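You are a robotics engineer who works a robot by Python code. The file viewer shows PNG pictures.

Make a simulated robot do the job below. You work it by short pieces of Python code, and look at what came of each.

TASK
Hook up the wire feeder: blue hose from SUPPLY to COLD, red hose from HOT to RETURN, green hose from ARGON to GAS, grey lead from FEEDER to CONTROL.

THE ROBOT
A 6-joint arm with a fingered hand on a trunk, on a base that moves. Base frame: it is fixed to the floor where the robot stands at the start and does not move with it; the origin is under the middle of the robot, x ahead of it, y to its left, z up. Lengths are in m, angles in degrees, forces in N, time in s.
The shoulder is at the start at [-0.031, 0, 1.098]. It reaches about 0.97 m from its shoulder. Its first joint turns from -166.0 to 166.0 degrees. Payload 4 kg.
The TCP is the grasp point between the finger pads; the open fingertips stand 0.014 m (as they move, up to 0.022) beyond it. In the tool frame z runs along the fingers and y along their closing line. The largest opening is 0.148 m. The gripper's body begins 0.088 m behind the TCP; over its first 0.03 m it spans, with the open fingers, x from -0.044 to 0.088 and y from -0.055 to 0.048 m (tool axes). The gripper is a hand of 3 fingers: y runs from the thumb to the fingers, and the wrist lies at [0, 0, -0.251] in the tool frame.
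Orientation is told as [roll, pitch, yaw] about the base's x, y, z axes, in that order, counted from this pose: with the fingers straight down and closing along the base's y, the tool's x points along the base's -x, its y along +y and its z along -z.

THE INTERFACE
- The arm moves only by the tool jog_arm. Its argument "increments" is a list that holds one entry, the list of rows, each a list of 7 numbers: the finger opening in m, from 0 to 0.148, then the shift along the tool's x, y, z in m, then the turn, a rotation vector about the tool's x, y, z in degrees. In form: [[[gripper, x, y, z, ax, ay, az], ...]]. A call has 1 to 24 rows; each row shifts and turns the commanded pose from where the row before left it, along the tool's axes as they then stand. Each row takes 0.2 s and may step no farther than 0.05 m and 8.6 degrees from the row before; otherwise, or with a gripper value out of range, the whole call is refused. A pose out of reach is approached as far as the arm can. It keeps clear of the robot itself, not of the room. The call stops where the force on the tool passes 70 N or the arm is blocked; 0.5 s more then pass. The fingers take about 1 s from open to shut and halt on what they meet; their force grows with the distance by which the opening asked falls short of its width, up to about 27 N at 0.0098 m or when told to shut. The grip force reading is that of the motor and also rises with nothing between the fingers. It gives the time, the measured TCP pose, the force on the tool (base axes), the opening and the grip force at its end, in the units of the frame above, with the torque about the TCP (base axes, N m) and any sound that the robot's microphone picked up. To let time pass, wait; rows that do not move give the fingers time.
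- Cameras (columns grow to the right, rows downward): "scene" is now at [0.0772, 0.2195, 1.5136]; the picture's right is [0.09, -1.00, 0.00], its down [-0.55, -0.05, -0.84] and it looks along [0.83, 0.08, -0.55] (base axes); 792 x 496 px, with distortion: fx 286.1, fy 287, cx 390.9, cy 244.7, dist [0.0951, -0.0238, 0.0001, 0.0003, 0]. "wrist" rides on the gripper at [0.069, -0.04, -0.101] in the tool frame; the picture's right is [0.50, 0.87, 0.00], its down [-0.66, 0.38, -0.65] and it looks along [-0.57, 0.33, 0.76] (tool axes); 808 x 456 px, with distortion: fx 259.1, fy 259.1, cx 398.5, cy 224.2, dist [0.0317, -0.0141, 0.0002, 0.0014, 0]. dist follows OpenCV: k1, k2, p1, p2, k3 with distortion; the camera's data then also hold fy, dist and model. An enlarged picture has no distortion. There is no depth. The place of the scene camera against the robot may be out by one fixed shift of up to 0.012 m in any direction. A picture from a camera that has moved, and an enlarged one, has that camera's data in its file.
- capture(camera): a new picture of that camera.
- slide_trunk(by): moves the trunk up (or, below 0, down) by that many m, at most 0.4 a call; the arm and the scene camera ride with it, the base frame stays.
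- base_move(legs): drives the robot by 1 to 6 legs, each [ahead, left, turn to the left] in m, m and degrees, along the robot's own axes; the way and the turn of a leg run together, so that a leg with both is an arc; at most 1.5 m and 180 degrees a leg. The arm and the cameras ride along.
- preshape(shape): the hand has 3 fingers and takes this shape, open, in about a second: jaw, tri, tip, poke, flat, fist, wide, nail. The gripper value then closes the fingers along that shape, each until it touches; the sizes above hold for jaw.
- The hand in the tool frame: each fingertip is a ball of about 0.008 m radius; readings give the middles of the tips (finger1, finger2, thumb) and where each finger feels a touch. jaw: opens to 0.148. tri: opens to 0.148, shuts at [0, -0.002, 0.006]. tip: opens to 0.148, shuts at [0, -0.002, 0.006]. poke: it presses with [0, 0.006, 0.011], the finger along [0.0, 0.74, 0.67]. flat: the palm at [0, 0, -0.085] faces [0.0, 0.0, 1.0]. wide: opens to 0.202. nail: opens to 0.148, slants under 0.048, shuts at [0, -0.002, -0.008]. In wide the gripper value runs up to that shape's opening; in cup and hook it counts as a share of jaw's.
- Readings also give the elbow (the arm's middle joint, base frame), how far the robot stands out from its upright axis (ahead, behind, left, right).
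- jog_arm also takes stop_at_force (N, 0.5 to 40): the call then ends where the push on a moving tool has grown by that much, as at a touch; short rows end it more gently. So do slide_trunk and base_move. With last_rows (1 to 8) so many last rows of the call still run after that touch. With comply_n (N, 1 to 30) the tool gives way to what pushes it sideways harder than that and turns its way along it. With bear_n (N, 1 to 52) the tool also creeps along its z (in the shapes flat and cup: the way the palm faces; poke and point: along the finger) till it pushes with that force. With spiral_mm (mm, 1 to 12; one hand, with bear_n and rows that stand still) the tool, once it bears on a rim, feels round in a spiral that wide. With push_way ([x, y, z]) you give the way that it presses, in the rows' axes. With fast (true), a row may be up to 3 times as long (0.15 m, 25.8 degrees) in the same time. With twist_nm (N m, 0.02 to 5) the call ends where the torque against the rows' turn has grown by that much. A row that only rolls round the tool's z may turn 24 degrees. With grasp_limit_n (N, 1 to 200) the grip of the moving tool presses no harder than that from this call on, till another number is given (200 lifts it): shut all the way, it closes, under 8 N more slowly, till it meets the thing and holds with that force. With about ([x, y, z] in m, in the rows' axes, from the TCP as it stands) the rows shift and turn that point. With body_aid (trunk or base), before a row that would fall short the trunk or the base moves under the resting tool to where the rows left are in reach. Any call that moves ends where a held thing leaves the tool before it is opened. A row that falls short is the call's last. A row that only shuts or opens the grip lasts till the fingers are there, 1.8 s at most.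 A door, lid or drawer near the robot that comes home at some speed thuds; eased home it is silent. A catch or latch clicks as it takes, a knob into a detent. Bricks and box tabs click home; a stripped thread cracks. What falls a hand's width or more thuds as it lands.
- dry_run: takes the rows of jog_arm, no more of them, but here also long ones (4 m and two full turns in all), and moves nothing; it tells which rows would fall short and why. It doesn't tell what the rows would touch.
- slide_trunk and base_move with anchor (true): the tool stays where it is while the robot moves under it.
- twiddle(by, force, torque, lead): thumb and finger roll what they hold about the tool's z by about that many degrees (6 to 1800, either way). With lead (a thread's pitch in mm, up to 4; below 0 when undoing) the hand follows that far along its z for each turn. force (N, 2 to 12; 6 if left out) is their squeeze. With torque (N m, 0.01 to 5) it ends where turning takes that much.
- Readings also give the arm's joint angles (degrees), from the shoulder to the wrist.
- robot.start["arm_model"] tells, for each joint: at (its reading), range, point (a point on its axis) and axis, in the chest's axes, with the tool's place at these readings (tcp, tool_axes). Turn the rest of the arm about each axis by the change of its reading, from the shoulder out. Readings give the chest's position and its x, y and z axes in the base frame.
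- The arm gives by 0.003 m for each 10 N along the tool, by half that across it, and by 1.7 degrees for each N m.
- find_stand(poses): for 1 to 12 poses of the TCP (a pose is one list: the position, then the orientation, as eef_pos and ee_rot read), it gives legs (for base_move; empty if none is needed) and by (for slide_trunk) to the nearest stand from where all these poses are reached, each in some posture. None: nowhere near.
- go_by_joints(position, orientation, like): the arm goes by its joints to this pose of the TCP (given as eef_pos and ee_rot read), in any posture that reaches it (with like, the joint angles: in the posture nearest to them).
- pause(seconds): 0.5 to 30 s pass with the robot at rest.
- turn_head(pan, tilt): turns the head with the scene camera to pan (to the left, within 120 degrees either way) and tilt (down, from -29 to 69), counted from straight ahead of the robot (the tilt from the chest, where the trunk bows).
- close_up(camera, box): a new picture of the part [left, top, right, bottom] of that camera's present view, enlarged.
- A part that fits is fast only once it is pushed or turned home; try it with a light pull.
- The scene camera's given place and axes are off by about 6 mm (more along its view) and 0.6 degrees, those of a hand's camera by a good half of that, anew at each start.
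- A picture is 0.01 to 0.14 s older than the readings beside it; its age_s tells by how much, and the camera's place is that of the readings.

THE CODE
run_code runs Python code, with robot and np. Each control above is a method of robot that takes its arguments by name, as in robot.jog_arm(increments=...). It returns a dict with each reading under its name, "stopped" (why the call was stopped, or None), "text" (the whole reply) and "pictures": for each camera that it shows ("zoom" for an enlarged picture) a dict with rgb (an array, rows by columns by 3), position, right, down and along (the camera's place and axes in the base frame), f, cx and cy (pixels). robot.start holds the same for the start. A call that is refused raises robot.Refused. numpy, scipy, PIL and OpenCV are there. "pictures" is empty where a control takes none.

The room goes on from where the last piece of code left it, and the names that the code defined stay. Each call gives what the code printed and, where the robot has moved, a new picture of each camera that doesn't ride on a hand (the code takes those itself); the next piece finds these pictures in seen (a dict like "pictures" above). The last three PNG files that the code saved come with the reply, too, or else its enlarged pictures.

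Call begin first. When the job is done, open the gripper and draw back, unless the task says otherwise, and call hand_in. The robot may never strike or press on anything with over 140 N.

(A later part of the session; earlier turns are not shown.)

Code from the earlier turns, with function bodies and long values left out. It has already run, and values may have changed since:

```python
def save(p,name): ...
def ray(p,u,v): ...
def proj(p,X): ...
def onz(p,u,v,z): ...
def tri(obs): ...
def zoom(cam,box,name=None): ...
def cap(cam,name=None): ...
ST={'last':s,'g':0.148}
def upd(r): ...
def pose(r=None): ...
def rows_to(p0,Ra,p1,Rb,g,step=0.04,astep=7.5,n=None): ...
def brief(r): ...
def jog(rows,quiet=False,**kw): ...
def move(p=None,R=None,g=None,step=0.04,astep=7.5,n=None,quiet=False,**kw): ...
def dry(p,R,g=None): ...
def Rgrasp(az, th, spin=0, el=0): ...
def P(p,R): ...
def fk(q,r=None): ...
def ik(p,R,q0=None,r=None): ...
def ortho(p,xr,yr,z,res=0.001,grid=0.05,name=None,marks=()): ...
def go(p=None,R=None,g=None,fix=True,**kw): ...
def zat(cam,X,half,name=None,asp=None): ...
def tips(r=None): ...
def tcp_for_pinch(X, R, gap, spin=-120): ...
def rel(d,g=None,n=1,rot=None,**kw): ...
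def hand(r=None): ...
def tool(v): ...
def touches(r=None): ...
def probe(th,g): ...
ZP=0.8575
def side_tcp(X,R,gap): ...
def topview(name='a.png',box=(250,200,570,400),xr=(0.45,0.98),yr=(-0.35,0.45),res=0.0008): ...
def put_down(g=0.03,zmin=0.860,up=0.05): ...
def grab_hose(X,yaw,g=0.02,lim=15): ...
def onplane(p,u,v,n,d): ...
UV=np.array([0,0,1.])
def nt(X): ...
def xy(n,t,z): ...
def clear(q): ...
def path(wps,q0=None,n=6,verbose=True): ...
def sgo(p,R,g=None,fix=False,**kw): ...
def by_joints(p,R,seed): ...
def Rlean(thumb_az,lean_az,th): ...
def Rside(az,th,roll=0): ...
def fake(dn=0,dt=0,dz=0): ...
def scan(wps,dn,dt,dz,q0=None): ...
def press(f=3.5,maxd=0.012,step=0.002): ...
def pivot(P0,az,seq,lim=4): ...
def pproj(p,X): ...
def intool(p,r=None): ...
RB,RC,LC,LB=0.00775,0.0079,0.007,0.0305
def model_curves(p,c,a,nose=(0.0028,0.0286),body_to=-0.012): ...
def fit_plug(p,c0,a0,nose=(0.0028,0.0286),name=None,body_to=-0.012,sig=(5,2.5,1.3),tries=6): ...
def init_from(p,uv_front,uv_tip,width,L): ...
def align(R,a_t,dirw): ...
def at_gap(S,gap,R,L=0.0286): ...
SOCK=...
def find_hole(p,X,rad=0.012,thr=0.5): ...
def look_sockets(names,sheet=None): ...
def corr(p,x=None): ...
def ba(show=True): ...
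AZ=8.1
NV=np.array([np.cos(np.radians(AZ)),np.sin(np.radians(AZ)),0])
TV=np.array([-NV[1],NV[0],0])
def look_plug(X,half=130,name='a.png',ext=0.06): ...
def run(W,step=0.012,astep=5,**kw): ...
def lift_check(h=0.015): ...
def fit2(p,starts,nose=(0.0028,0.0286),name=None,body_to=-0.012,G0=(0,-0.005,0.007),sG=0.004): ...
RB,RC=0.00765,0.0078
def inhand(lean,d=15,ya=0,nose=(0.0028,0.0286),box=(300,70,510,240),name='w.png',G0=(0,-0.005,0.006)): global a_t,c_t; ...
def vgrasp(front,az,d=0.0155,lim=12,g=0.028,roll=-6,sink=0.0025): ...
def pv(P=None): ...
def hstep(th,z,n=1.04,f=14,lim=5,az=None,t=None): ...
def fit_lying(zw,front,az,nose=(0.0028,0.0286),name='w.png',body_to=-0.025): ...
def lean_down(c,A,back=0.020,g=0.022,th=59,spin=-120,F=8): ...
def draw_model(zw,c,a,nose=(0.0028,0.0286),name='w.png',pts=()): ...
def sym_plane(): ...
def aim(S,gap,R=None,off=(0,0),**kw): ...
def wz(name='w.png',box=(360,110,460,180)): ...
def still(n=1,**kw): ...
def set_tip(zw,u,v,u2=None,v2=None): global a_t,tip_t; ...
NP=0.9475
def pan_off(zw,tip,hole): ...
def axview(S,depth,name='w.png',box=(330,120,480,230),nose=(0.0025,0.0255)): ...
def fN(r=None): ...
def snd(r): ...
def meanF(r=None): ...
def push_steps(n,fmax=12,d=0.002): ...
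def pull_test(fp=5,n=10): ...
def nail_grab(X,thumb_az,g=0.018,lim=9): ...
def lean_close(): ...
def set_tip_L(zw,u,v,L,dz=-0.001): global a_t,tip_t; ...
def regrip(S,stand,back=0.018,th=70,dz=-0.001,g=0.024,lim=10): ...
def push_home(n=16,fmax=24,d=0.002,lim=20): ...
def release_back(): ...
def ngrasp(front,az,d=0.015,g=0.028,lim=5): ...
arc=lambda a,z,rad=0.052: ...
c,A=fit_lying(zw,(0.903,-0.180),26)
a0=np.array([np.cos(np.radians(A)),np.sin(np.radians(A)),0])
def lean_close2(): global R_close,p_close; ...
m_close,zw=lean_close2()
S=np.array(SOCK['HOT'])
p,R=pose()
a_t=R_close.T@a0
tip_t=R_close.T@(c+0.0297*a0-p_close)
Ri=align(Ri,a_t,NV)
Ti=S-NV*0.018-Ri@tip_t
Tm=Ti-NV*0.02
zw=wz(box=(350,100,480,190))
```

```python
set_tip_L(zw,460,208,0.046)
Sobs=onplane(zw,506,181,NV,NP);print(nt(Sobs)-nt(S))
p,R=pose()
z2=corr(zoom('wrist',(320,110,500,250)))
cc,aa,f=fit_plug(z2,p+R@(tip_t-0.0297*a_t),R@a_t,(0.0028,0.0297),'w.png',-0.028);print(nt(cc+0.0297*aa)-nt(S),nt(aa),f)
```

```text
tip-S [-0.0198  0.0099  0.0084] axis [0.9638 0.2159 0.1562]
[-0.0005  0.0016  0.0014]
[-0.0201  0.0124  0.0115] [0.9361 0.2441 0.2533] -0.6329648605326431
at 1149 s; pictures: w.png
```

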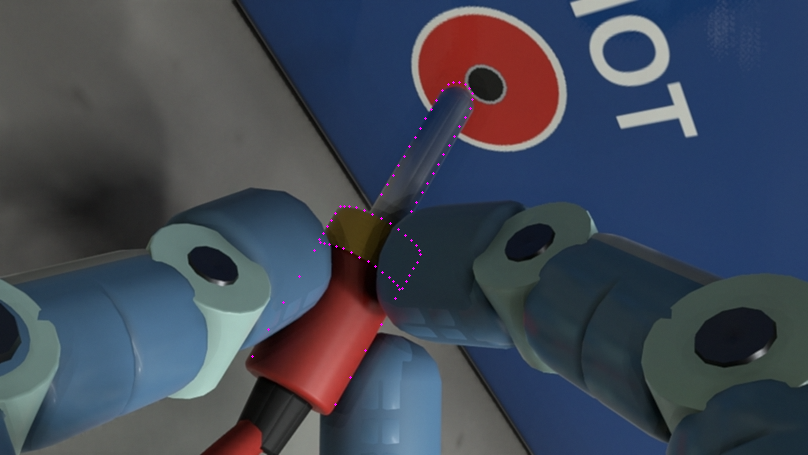

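```python
p,R=pose()
tip_t=R.T@(S+xy(-0.020,0.011,0.0095)-p);ax=xy(0.955,0.225,0.18);a_t=R.T@(ax/np.linalg.norm(ax))
aim(Sobs,0.007);still();hand()
zw=wz(box=(350,100,480,190))
```

```text
t 1151.2 pos [0.9094, -0.0452, 0.91] rot [30.4, 39.7, -142.3] F [0.3, -0.2, -0.2] T [0.04, -0.02, 0.03] gap 0.0035 gf 0.0 J [-15.7, 29.9, 0.0, 114.7, 50.7, -28.4, 28.5] STOP: stopped in row 6: the held thing left the tool; the commanded pose is now the measured one
t 1152.0 pos [0.9094, -0.0452, 0.91] rot [30.4, 39.7, -142.3] F [0.1, 0.0, 0.2] T [0.03, -0.03, 0.01] gap 0.0 gf 4.7 J [-15.7, 29.9, 0.0, 114.7, 50.7, -28.4, 28.5]  
tips [[0.0051, 0.0039, 0.0077], [-0.0059, 0.0039, 0.0058], [-0.0003, -0.0069, 0.0065]] touch []
[464. 187.] [404. 300.] [499. 153.] tip-S [-0.0079  0.0032  0.0016]
at 1152 s; pictures: scene, w.png
```

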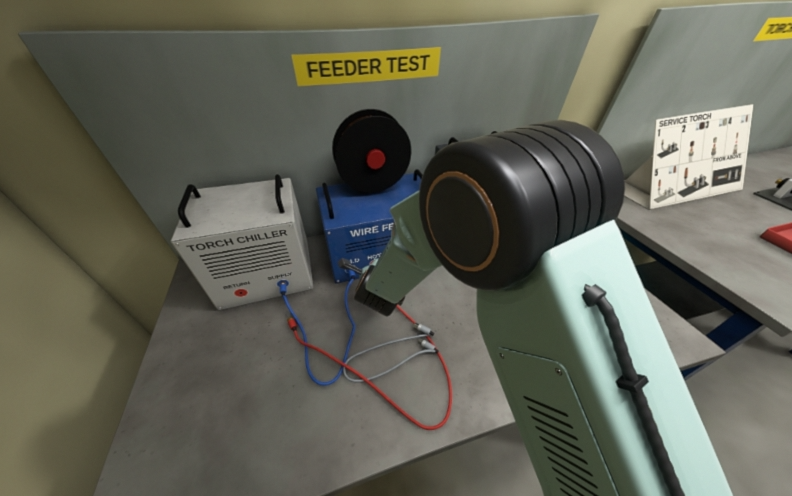

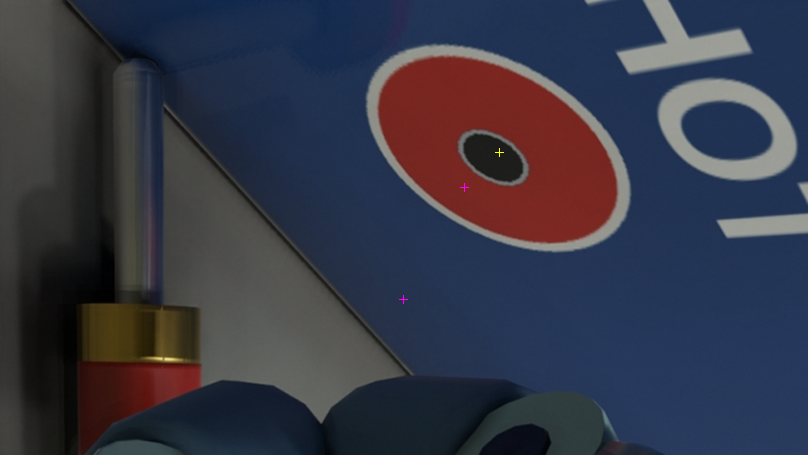

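```python
print(RB,RC,LC)
rel(-NV*0.05+UV*0.04,0.0,n=3,quiet=True)
sgo(xy(0.80,-0.20,0.95),Rgrasp(AZ,55,-120),0.10);still()
w=corr(cap('wrist','w.png'))
ortho(w,(0.75,1.0),(-0.22,0.08),ZP,0.0004,0.02,'a.png');
```

```text
0.00765 0.0078 0.007
t 1153.9 pos [0.8187, -0.0829, 0.9485] rot [35.5, 45.2, -126.9] F [0.4, -0.3, 0.7] T [0.01, -0.01, -0.02] gap 0.095 gf 0.1 J [-9.3, 17.3, 0.0, 138.8, 11.3, -40.3, 54.7]  
t 1154.2 pos [0.8188, -0.0829, 0.9485] rot [35.4, 44.9, -126.8] F [-0.9, 0.2, -0.1] T [0.02, 0.02, 0.01] gap 0.0976 gf 0.1 J [-9.4, 17.3, 0.0, 138.8, 11.5, -40.2, 54.6]
at 1154 s; pictures: scene, w.png, a.png
```

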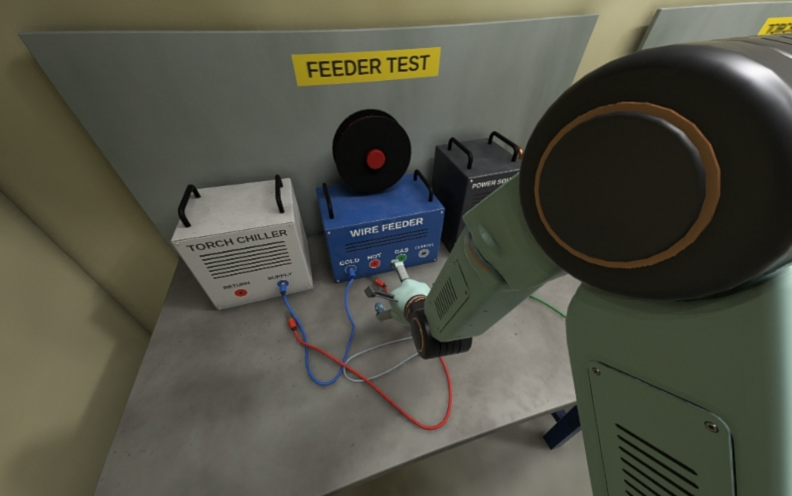

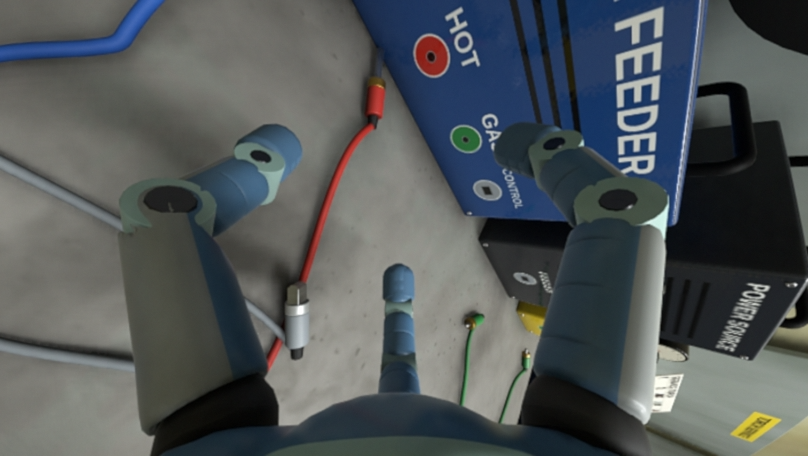

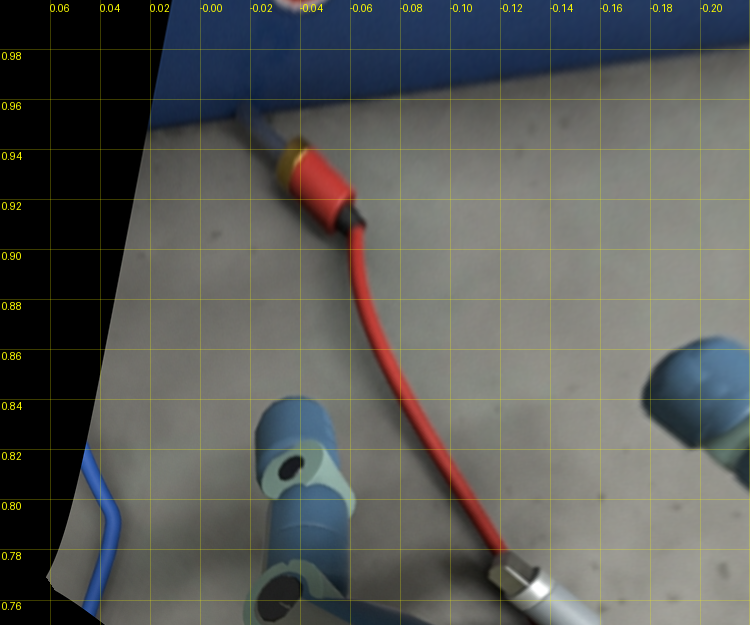

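```python
R=Rgrasp(22,55,-120)
T=tcp_for_pinch([0.868,-0.0685,0.864],R,0.0)
sgo(T+[0,0,0.025],R,0.0,fix=True,grasp_limit_n=3);still()
zw=look_plug([0.88,-0.065],half=130)
```

```text
t 1156.2 pos [0.8658, -0.0687, 0.8957] rot [35.7, 45.3, -112.8] F [-0.5, 0.5, 0.2] T [-0.02, 0.01, 0.01] gap 0.0727 gf 0.0 J [-1.9, 29.5, 0.0, 128.9, -15.7, -42.8, 63.8]  
t 1157.4 pos [0.8657, -0.0688, 0.8957] rot [35.7, 45.3, -112.8] F [0.4, -0.2, 0.1] T [-0.01, 0.03, -0.04] gap 0.0563 gf 0.0 J [-1.9, 29.5, 0.0, 128.9, -15.7, -42.8, 63.8]
at 1160 s; pictures: scene, w.png, a.png
```

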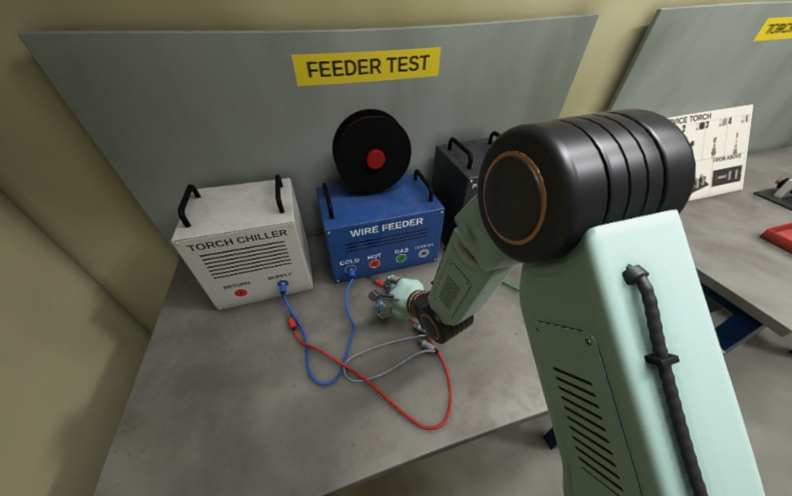

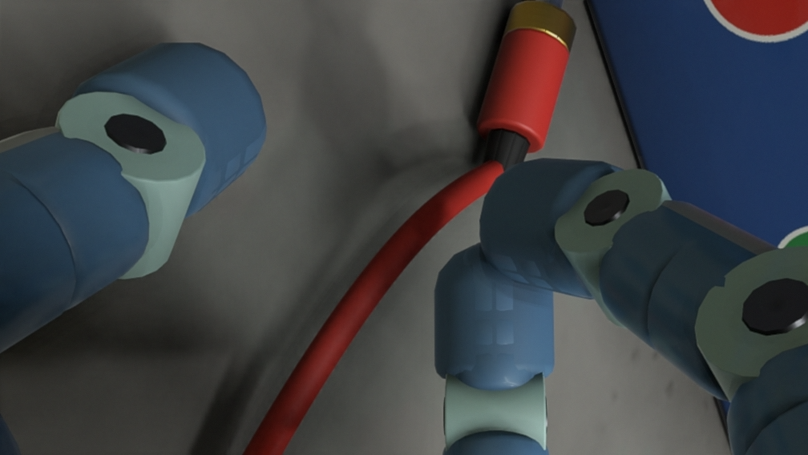

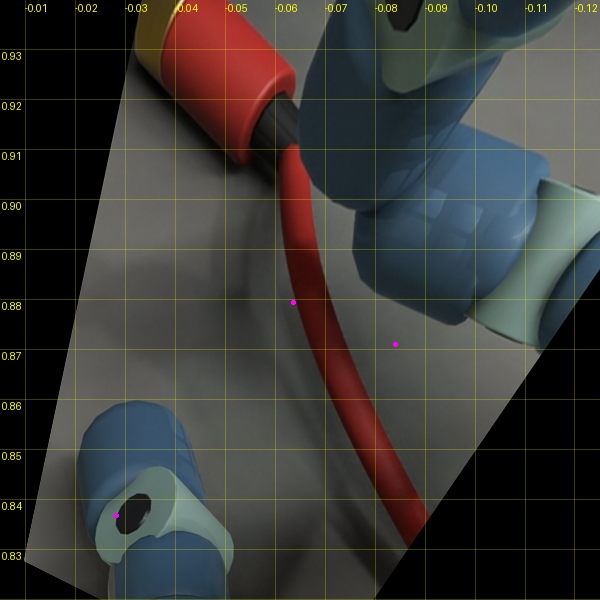

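```python
jog([[0.02,0,0,0,0,0,0]]*2,grasp_limit_n=9,quiet=True)
r=jog([[0.0,0,0,0,0,0,0]]*3);hand()
T=tcp_for_pinch([0.866,-0.068,0.8585],R,0.0)
go(T+[0,0,0.018],R,0.0)
r=move(T+[0,0,-0.003],R,0.0,step=0.003,stop_at_force=3);hand();print(tips())
r=jog([[0.0]+tool([0,0,-0.0005])+[0,0,0]]+[[0.0,0,0,0,0,0,0]]*2);hand()
zw=zoom('wrist',(300,70,510,240),'w1.png')
dv=np.array([-np.cos(np.radians(12)),-np.sin(np.radians(12)),0])
r=jog([[0.0]+tool(dv*0.005)+[0,0,0]]*12,stop_at_force=10)
zw=zoom('wrist',(300,70,510,240),'w.png')
```

```text
t 1163.1 pos [0.8657, -0.0688, 0.8957] rot [35.7, 45.3, -112.8] F [-0.1, 0.5, 0.7] T [-0.02, 0.01, 0.0] gap 0.0001 gf 8.8 J [-1.9, 29.5, 0.0, 128.9, -15.7, -42.8, 63.8]  
tips [[0.0062, 0.0043, 0.0061], [-0.007, 0.0039, 0.0058], [-0.0001, -0.006, 0.0057]] touch []
t 1164.4 pos [0.8611, -0.0696, 0.8849] rot [35.1, 45.2, -113.0] F [0.1, -0.1, 0.7] T [0.0, 0.01, -0.03] gap 0.0001 gf 8.9 J [-1.5, 31.0, 0.0, 129.0, -16.6, -44.0, 63.9]  
t 1166.5 pos [0.8663, -0.0697, 0.8667] rot [35.1, 45.2, -113.0] F [-0.4, 0.1, 3.2] T [0.01, -0.01, 0.01] gap 0.0001 gf 9.4 J [-1.5, 34.0, 0.0, 127.7, -16.2, -45.7, 63.2] STOP: stopped in row 8: the force on the tool changed by as much as was asked; the commanded pose now lies on the row's line, as far along as the tool got
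tips [[0.0062, 0.0043, 0.0061], [-0.0042, 0.0041, 0.0063], [-0.0001, -0.006, 0.0057]] touch []
[[ 0.8752 -0.0668  0.8693]
 [ 0.8723 -0.0733  0.8617]
 [ 0.867  -0.0638  0.8609]]
t 1167.2 pos [0.8663, -0.0697, 0.8664] rot [35.1, 45.3, -113.0] F [0.7, 1.2, 3.1] T [-0.02, 0.01, 0.0] gap 0.0001 gf 9.0 J [-1.5, 34.0, 0.0, 127.7, -16.1, -45.7, 63.2]  
tips [[0.0062, 0.0043, 0.0061], [-0.0042, 0.0041, 0.0063], [-0.0001, -0.006, 0.0057]] touch []
t 1170.1 pos [0.8065, -0.0816, 0.8675] rot [35.2, 45.3, -112.8] F [1.5, 0.4, 2.2] T [0.01, -0.05, 0.01] gap 0.0001 gf 9.1 J [-0.8, 31.9, 0.0, 138.4, -15.0, -54.1, 60.4]
at 1171 s; pictures: scene, w1.png, w.png
```

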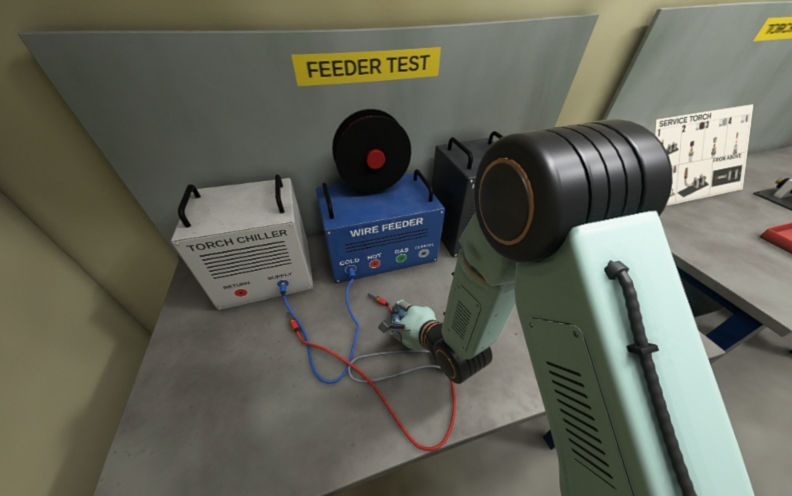

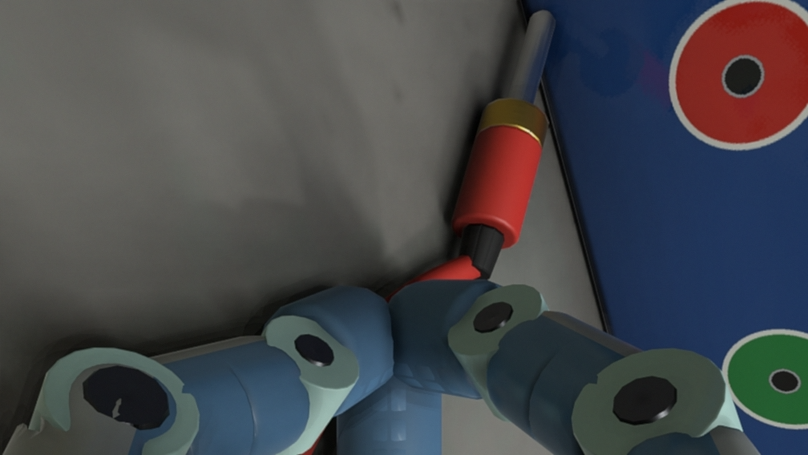

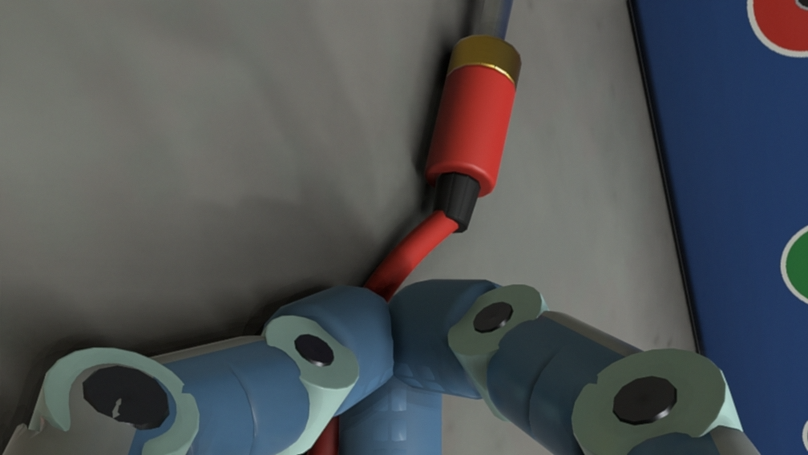

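```python
r=jog([[0.0]+tool([0,0,-0.0007])+[0,0,0]],quiet=True)
dv=np.array([-0.5,0.86,0])
r=jog([[0.0]+tool(dv*0.005)+[0,0,0]]*9,stop_at_force=10)
zw=zoom('wrist',(300,70,510,240),'w1.png')
rel([0,0,0.03],0.0,n=5,quiet=True)
go(pose()[0]+[0.04,0,0.015],Rgrasp(15,57,-120),0.06);still(2)
zw=look_plug([0.865,-0.04],half=150,ext=0.08)
```

```text
t 1174.2 pos [0.7843, -0.043, 0.8679] rot [35.5, 45.3, -112.7] F [1.3, -1.4, 5.8] T [-0.06, -0.02, -0.02] gap 0.0001 gf 9.3 J [-8.4, 32.1, 0.0, 140.8, -6.1, -56.5, 58.3]  
t 1177.7 pos [0.8218, -0.0447, 0.9078] rot [37.7, 46.6, -118.4] F [-0.2, 0.2, 0.1] T [0.0, -0.01, 0.0] gap 0.0597 gf 0.0 J [-11.4, 26.7, 0.0, 136.8, 4.8, -49.5, 57.1]  
t 1178.2 pos [0.8218, -0.0446, 0.9079] rot [37.7, 46.6, -118.4] F [-1.1, 0.7, 0.4] T [-0.01, -0.01, 0.02] gap 0.0597 gf 0.2 J [-11.4, 26.7, 0.0, 136.8, 4.8, -49.5, 57.1]
at 1178 s; pictures: scene, w1.png, w.png, a.png
```

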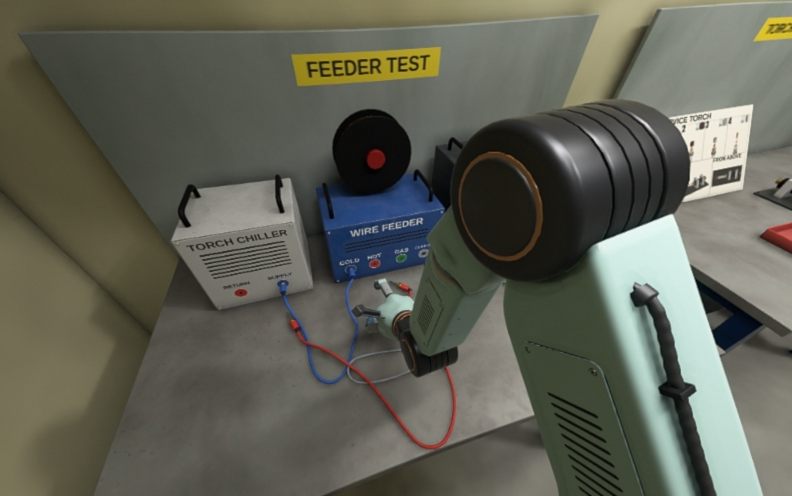

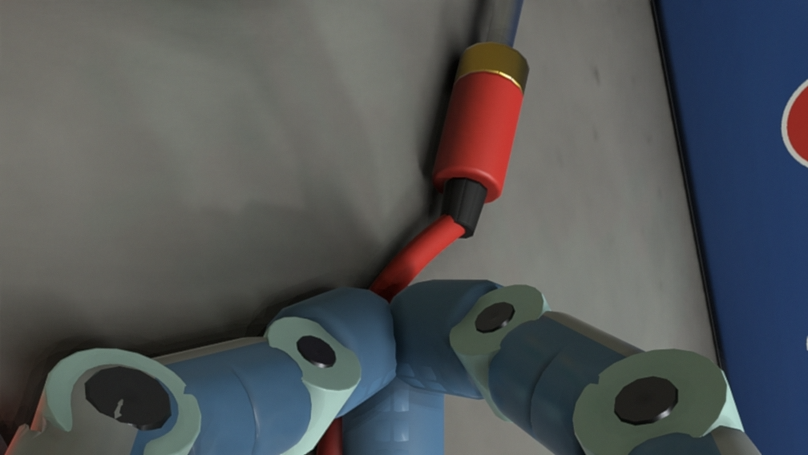

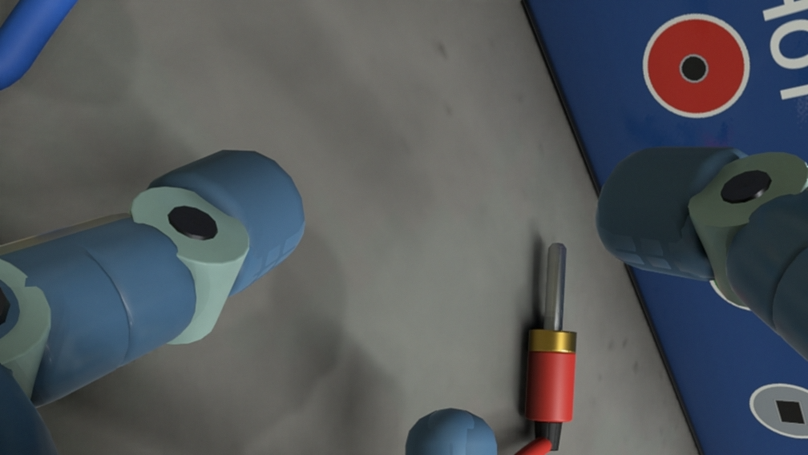

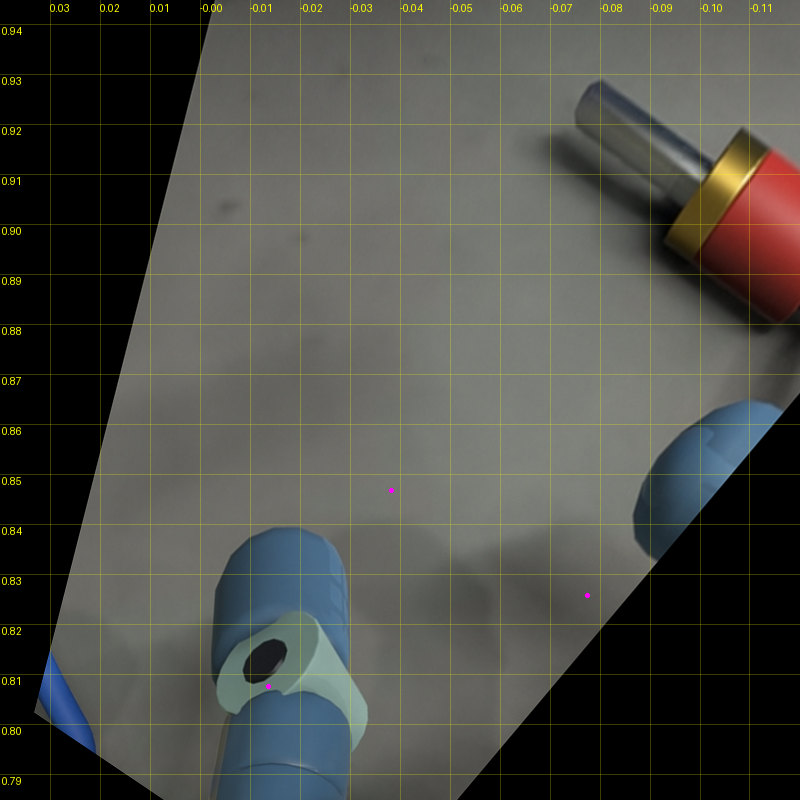

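```python
rel(-NV*0.03+UV*0.08,0.04,n=3,quiet=True)
Rt=Rgrasp(232,0,0)
by_joints(np.array([0.83,-0.12,1.0]),Rt,[0,20,0,100,0,50,-40])
sgo(np.array([0.878,-0.115,0.91]),Rt,0.06,fix=True);still(2)
zw=look_plug([0.895,-0.112],half=130)
```

```text
target q [ -2.  21.   0.  92.  -0.  58. -43.] 0.0
clear 0.099
t 1181.7 pos [0.8293, -0.1193, 0.9996] rot [0.0, -0.1, -37.9] F [0.2, -0.4, 0.6] T [0.02, -0.01, 0.0] gap 0.0406 gf 0.1 J [-2.2, 21.0, 0.0, 92.4, -0.5, 57.6, -43.1]  
t 1183.3 pos [0.8786, -0.1157, 0.9101] rot [0.0, -0.1, -38.0] F [0.0, 0.0, -0.2] T [0.01, 0.0, 0.0] gap 0.0607 gf 0.1 J [-1.9, 34.6, 0.0, 84.3, -0.5, 52.1, -43.2]  
t 1183.8 pos [0.8788, -0.1158, 0.9099] rot [0.0, -0.2, -38.0] F [-0.1, -0.4, -0.2] T [0.01, 0.02, 0.0] gap 0.0607 gf 0.0 J [-1.9, 34.7, 0.0, 84.3, -0.5, 52.1, -43.2]
at 1184 s; pictures: scene, w.png, a.png
```

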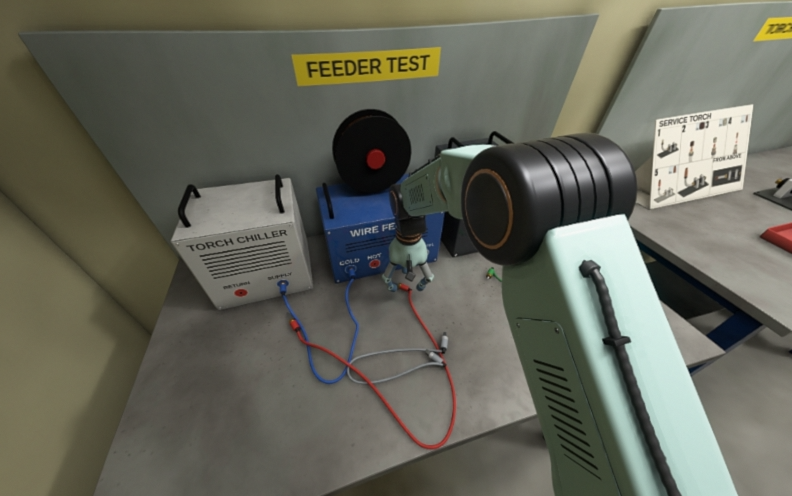

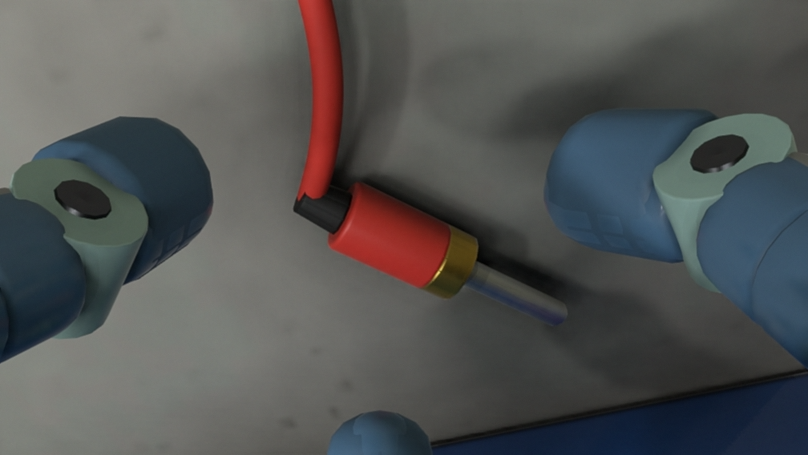

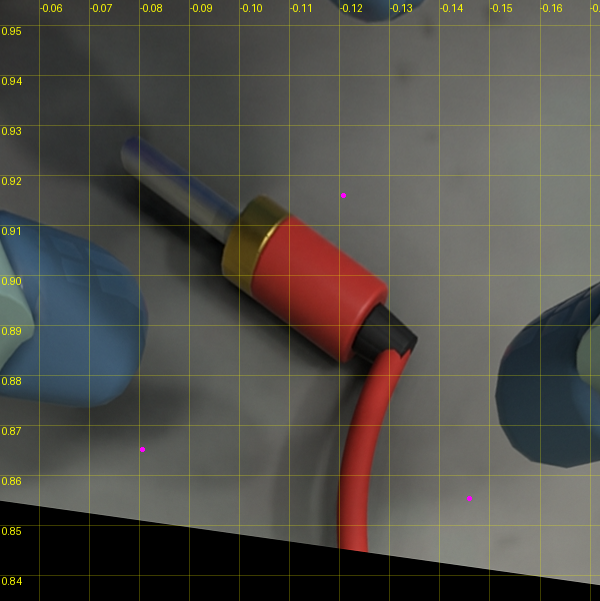

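```python
c,A=fit_lying(zw,(0.908,-0.1015),54)
def tgrasp(front,az,d=0.028,g=0.036,lim=8,th=0,F=5):
    global p_close,R_close
    a=np.array([np.cos(np.radians(az)),np.sin(np.radians(az)),0])
    R=Rlean(az+180,az,th);T=np.array([front[0],front[1],0.8585])-d*a-R@np.array([0,0,0.006])
    sgo(T+[0,0,0.018],R,g,fix=True)
    r=move(T+[0,0,-0.006],R,g,step=0.003,stop_at_force=4,quiet=True)
    for k in range(4):
        r=jog([[g]+tool([0,0,-0.001])+[0,0,0]]+[[g,0,0,0,0,0,0]]*2,quiet=True)
        if r['ft_force'][2]>F: break
    brief(r);hand();print(tips())
    zoom('wrist',(330,130,540,300),'w1.png')
    r=jog([[0.0]+tool([0,0,-0.0005])+[0,0,0]]*3+[[0.0,0,0,0,0,0,0]]*4,grasp_limit_n=lim);hand();print(tips())
    p_close,R_close=pose()
    return r
tgrasp(c,A)
zw=zoom('wrist',(330,130,540,300),'w.png')
```

```text
front [ 0.9074 -0.1009  0.8575] az 53.6 fit -1.06
t 1185.2 pos [0.89, -0.1254, 0.8809] rot [0.2, -0.1, -36.6] F [-0.9, -0.1, 0.4] T [-0.01, 0.0, 0.01] gap 0.0358 gf 0.1 J [-0.7, 38.3, 0.0, 82.6, 0.1, 49.9, -46.2]  
t 1189.1 pos [0.8911, -0.1223, 0.8653] rot [-0.1, -0.2, -36.6] F [1.2, 1.2, 7.0] T [0.1, 0.06, -0.01] gap 0.0362 gf 0.0 J [-0.9, 40.2, 0.0, 82.2, -0.4, 48.7, -45.6]  
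tips [[0.0207, 0.0135, 0.0059], [-0.0212, 0.0125, 0.0059], [0.0, -0.0257, 0.0057]] touch ['touch: [[0.0201, 0.0109, 0.0144], [-0.021, 0.0114, 0.0144], [0.0013, -0.0277, 0.0151]]']
[[ 0.8825 -0.0991  0.8593]
 [ 0.9156 -0.1249  0.8595]
 [ 0.8758 -0.143   0.8596]]
t 1191.0 pos [0.8898, -0.1251, 0.8659] rot [-0.5, -0.3, -36.6] F [-1.8, -2.8, 11.1] T [-0.05, 0.09, 0.0] gap 0.0054 gf 4.6 J [-1.0, 40.1, 0.0, 82.2, -0.9, 49.0, -45.3]  
tips [[0.0153, 0.0102, 0.0057], [-0.0161, 0.0097, 0.0063], [0.0001, -0.0037, 0.0075]] touch ['touch: [-, -, [0.0016, -0.0061, 0.0163]]']
[[ 0.8836 -0.1078  0.86  ]
 [ 0.9085 -0.127   0.8596]
 [ 0.8875 -0.1281  0.8584]]
at 1192 s; pictures: scene, w1.png, w.png
```

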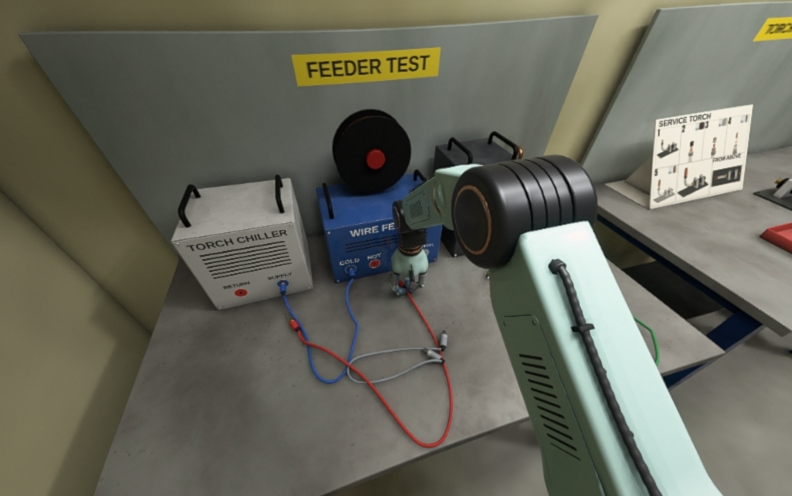

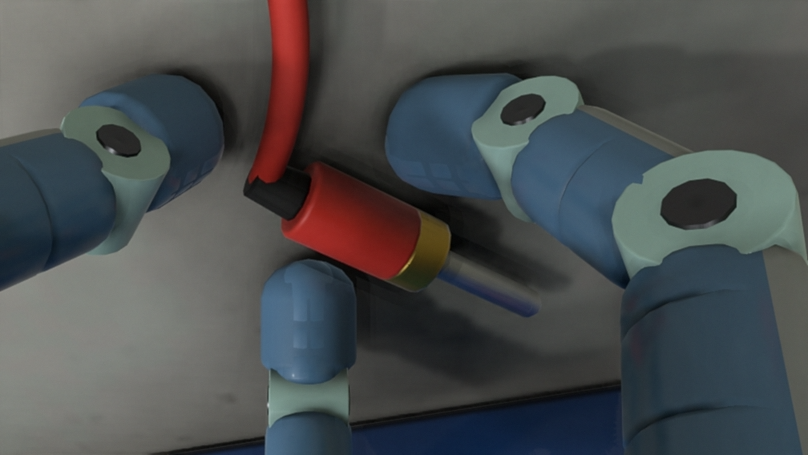

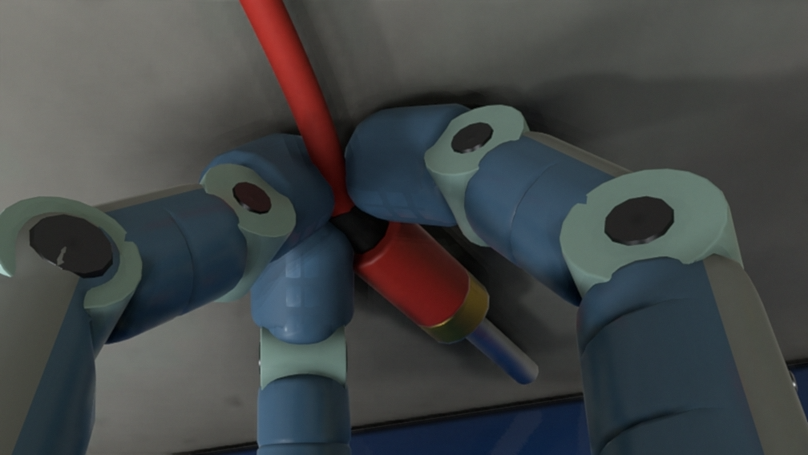

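```python
r=still(2);hand()
r=jog([[0.0]+tool([0,0,0.003])+[0,0,0]]*5);hand()
zw=zoom('wrist',(330,130,540,300),'w.png')
zs=zat('scene',pose()[0],30,'s.png')
```

```text
t 1196.8 pos [0.8901, -0.1238, 0.8635] rot [-0.4, -0.3, -36.7] F [-1.2, -1.5, 8.2] T [-0.04, 0.03, -0.03] gap 0.0049 gf 8.3 J [-0.9, 40.2, 0.0, 82.3, -0.7, 48.7, -45.3]  
tips [[0.0127, 0.0095, 0.0045], [-0.0072, 0.0029, 0.0023], [0.0009, -0.0027, 0.005]] touch ['touch: [-, -, [-0.0005, -0.0026, 0.012]]']
t 1198.8 pos [0.8928, -0.1229, 0.8762] rot [-0.3, -0.3, -36.7] F [0.7, 0.0, 0.1] T [-0.01, -0.01, 0.03] gap 0.0026 gf 3.9 J [-1.0, 39.2, 0.0, 81.8, -0.6, 50.1, -45.4]  
tips [[0.0132, 0.0091, 0.006], [-0.0086, 0.0054, 0.0031], [-0.0006, -0.0033, 0.006]] touch ['touch: [-, [-0.0032, 0.0064, 0.0074], -]']
at 1202 s; pictures: scene, w.png, s.png
```

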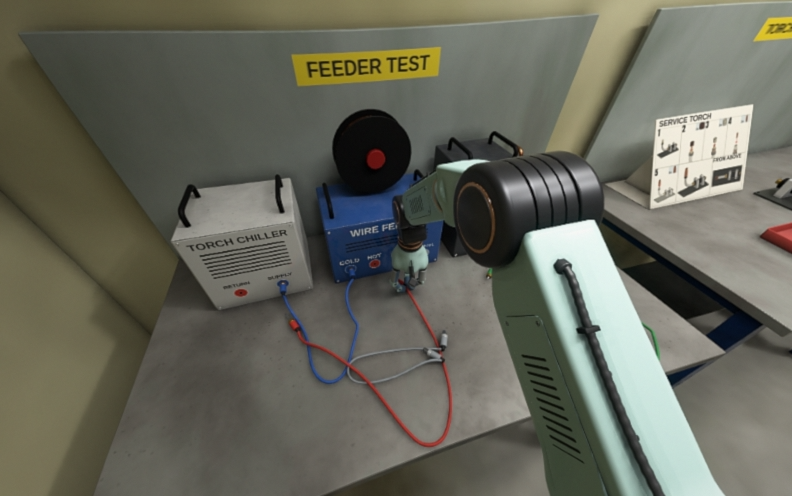

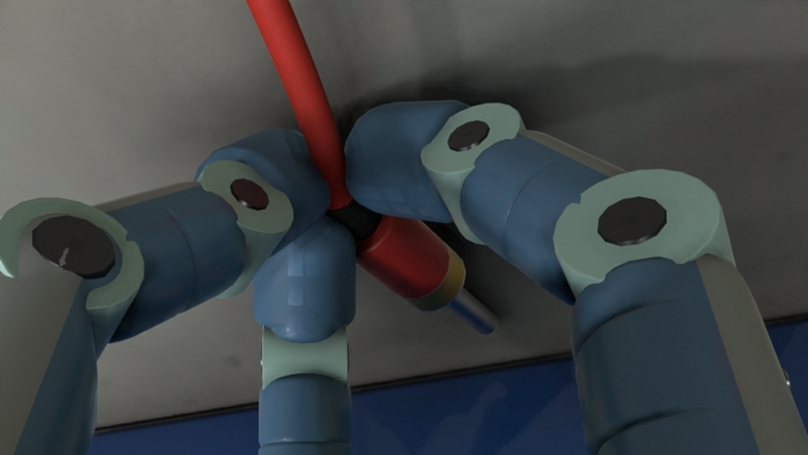

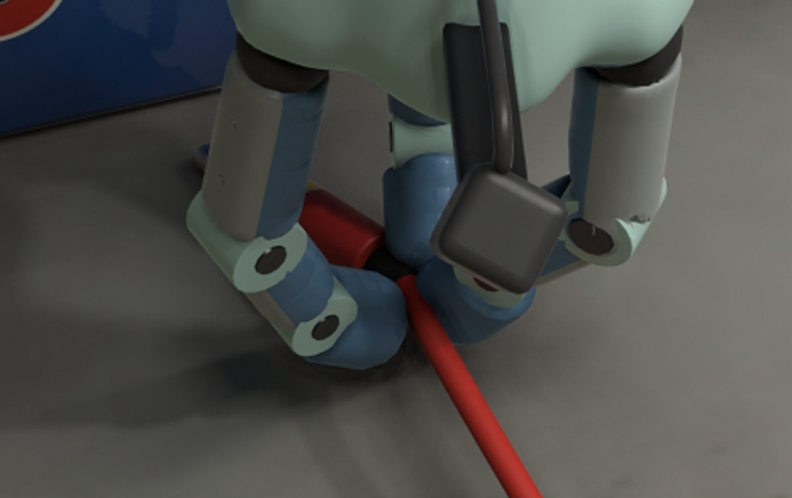

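```python
p,R=pose()
r=move(p-NV*0.06+TV*0.02+[0,0,-0.006],R,0.0,step=0.006)
put_down(0.04,0.862,0.045)
go(np.array([0.872,-0.115,0.91]),Rt,0.06);still(2)
zw=look_plug([0.885,-0.112],half=150,ext=0.08)
```

```text
t 1208.1 pos [0.8293, -0.1144, 0.8702] rot [-0.3, -0.3, -36.7] F [0.0, 0.3, 0.5] T [0.01, -0.02, -0.01] gap 0.0022 gf 3.2 J [-2.9, 32.3, 0.0, 97.4, -1.2, 41.3, -43.0]  
t 1209.8 pos [0.8274, -0.114, 0.8657] rot [-0.3, -0.2, -36.7] F [0.2, 0.6, 0.7] T [0.01, -0.02, 0.01] gap 0.0025 gf 4.2 J [-3.0, 32.7, 0.0, 97.6, -1.2, 40.8, -42.9] STOP: stopped in row 3: the force on the tool changed by as much as was asked; the commanded pose now lies on the row's line, as far along as the tool got
t 1212.5 pos [0.8264, -0.1128, 0.9099] rot [-0.3, -0.3, -36.7] F [0.7, -1.0, -0.4] T [-0.03, 0.02, 0.0] gap 0.0397 gf 0.1 J [-3.2, 28.1, 0.0, 97.1, -1.1, 45.9, -42.8]  
t 1213.4 pos [0.8718, -0.1152, 0.9101] rot [0.0, 0.2, -37.5] F [-0.5, 0.0, -0.4] T [-0.01, 0.02, 0.03] gap 0.0598 gf 0.0 J [-1.9, 33.9, 0.0, 85.8, -0.2, 51.6, -43.9]  
t 1213.8 pos [0.8717, -0.1152, 0.9103] rot [0.1, 0.1, -37.5] F [-0.7, 0.7, 0.0] T [0.02, 0.0, 0.01] gap 0.0598 gf 0.0 J [-1.9, 33.8, 0.0, 86.0, -0.2, 51.4, -43.8]
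at 1214 s; pictures: scene, w.png, a.png
```

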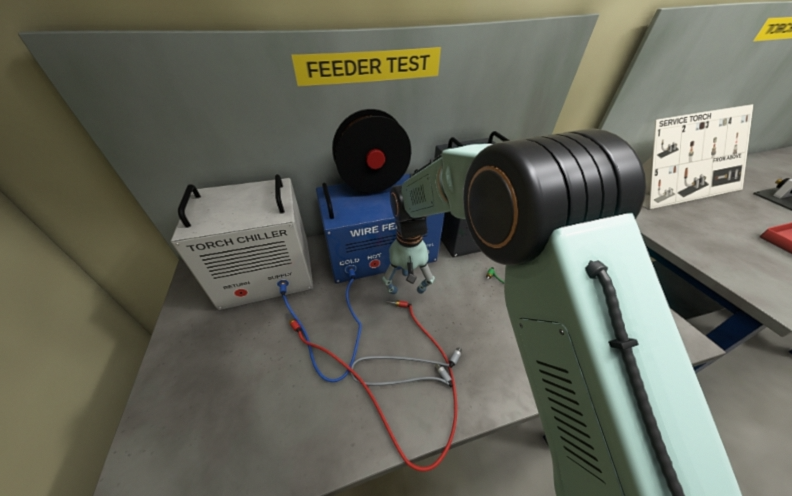

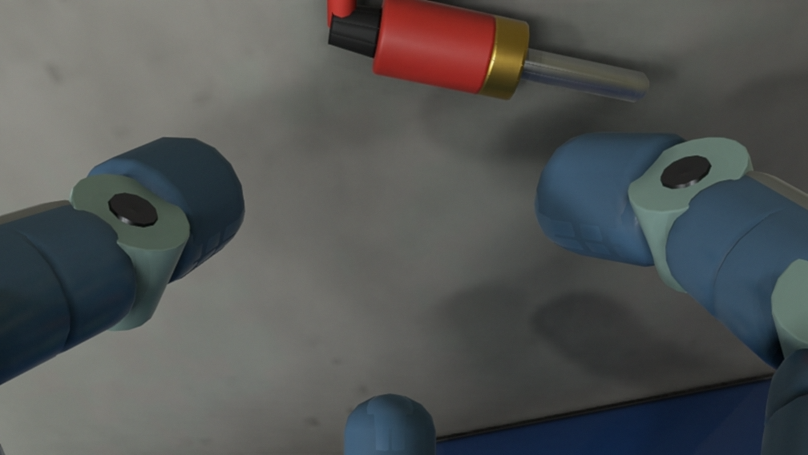

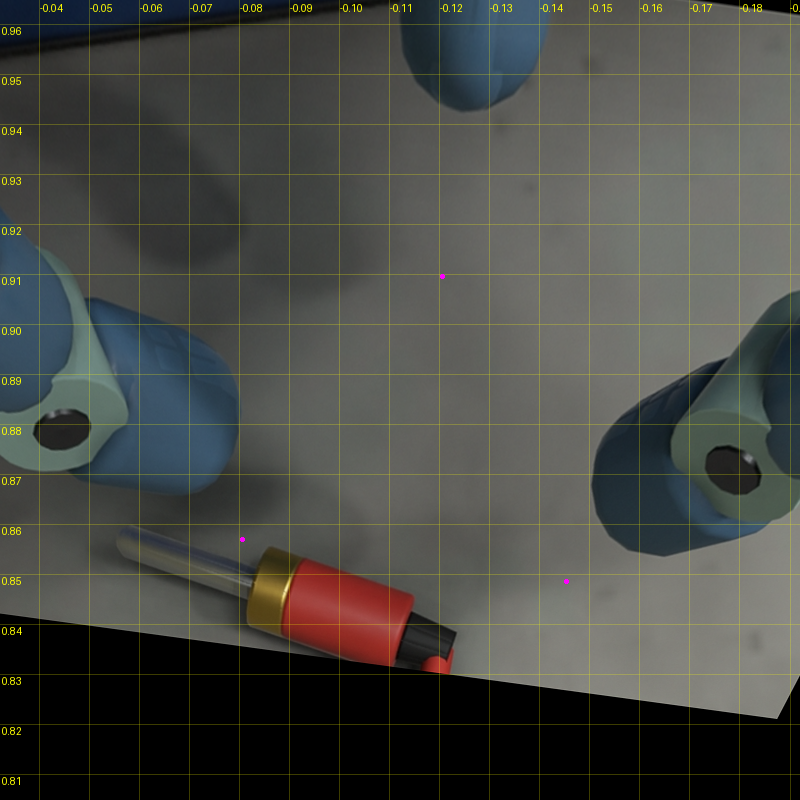

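```python
rel([-0.03,0,0.04],0.06,n=2,quiet=True)
r=robot.preshape(shape='nail');upd(r);ST['g']=0.148
jog([[0.05,0,0,0,0,0,0]]*2,grasp_limit_n=12,quiet=True)
sgo(np.array([0.835,-0.105,0.91]),Rside(71,0,0),0.05,fix=True);still(2)
zw=look_plug([0.845,-0.092],half=140)
c,A=fit_lying(zw,(0.847,-0.084),71)
```

```text
t 1221.2 pos [0.8362, -0.1041, 0.9076] rot [0.4, 0.2, -108.9] F [1.0, 0.0, -0.5] T [0.05, -0.03, 0.01] gap 0.0502 gf 0.1 J [-3.8, 29.5, 0.0, 95.0, -0.9, 46.4, 29.9]  
t 1221.7 pos [0.8362, -0.1043, 0.9077] rot [0.4, 0.2, -108.9] F [-1.1, -0.7, 0.0] T [0.03, -0.02, 0.0] gap 0.0502 gf 0.0 J [-3.7, 29.5, 0.0, 95.0, -0.9, 46.4, 29.9]  
front [ 0.8479 -0.0837  0.8575] az 71.5 fit -0.89
at 1222 s; pictures: scene, a.png, w.png
```

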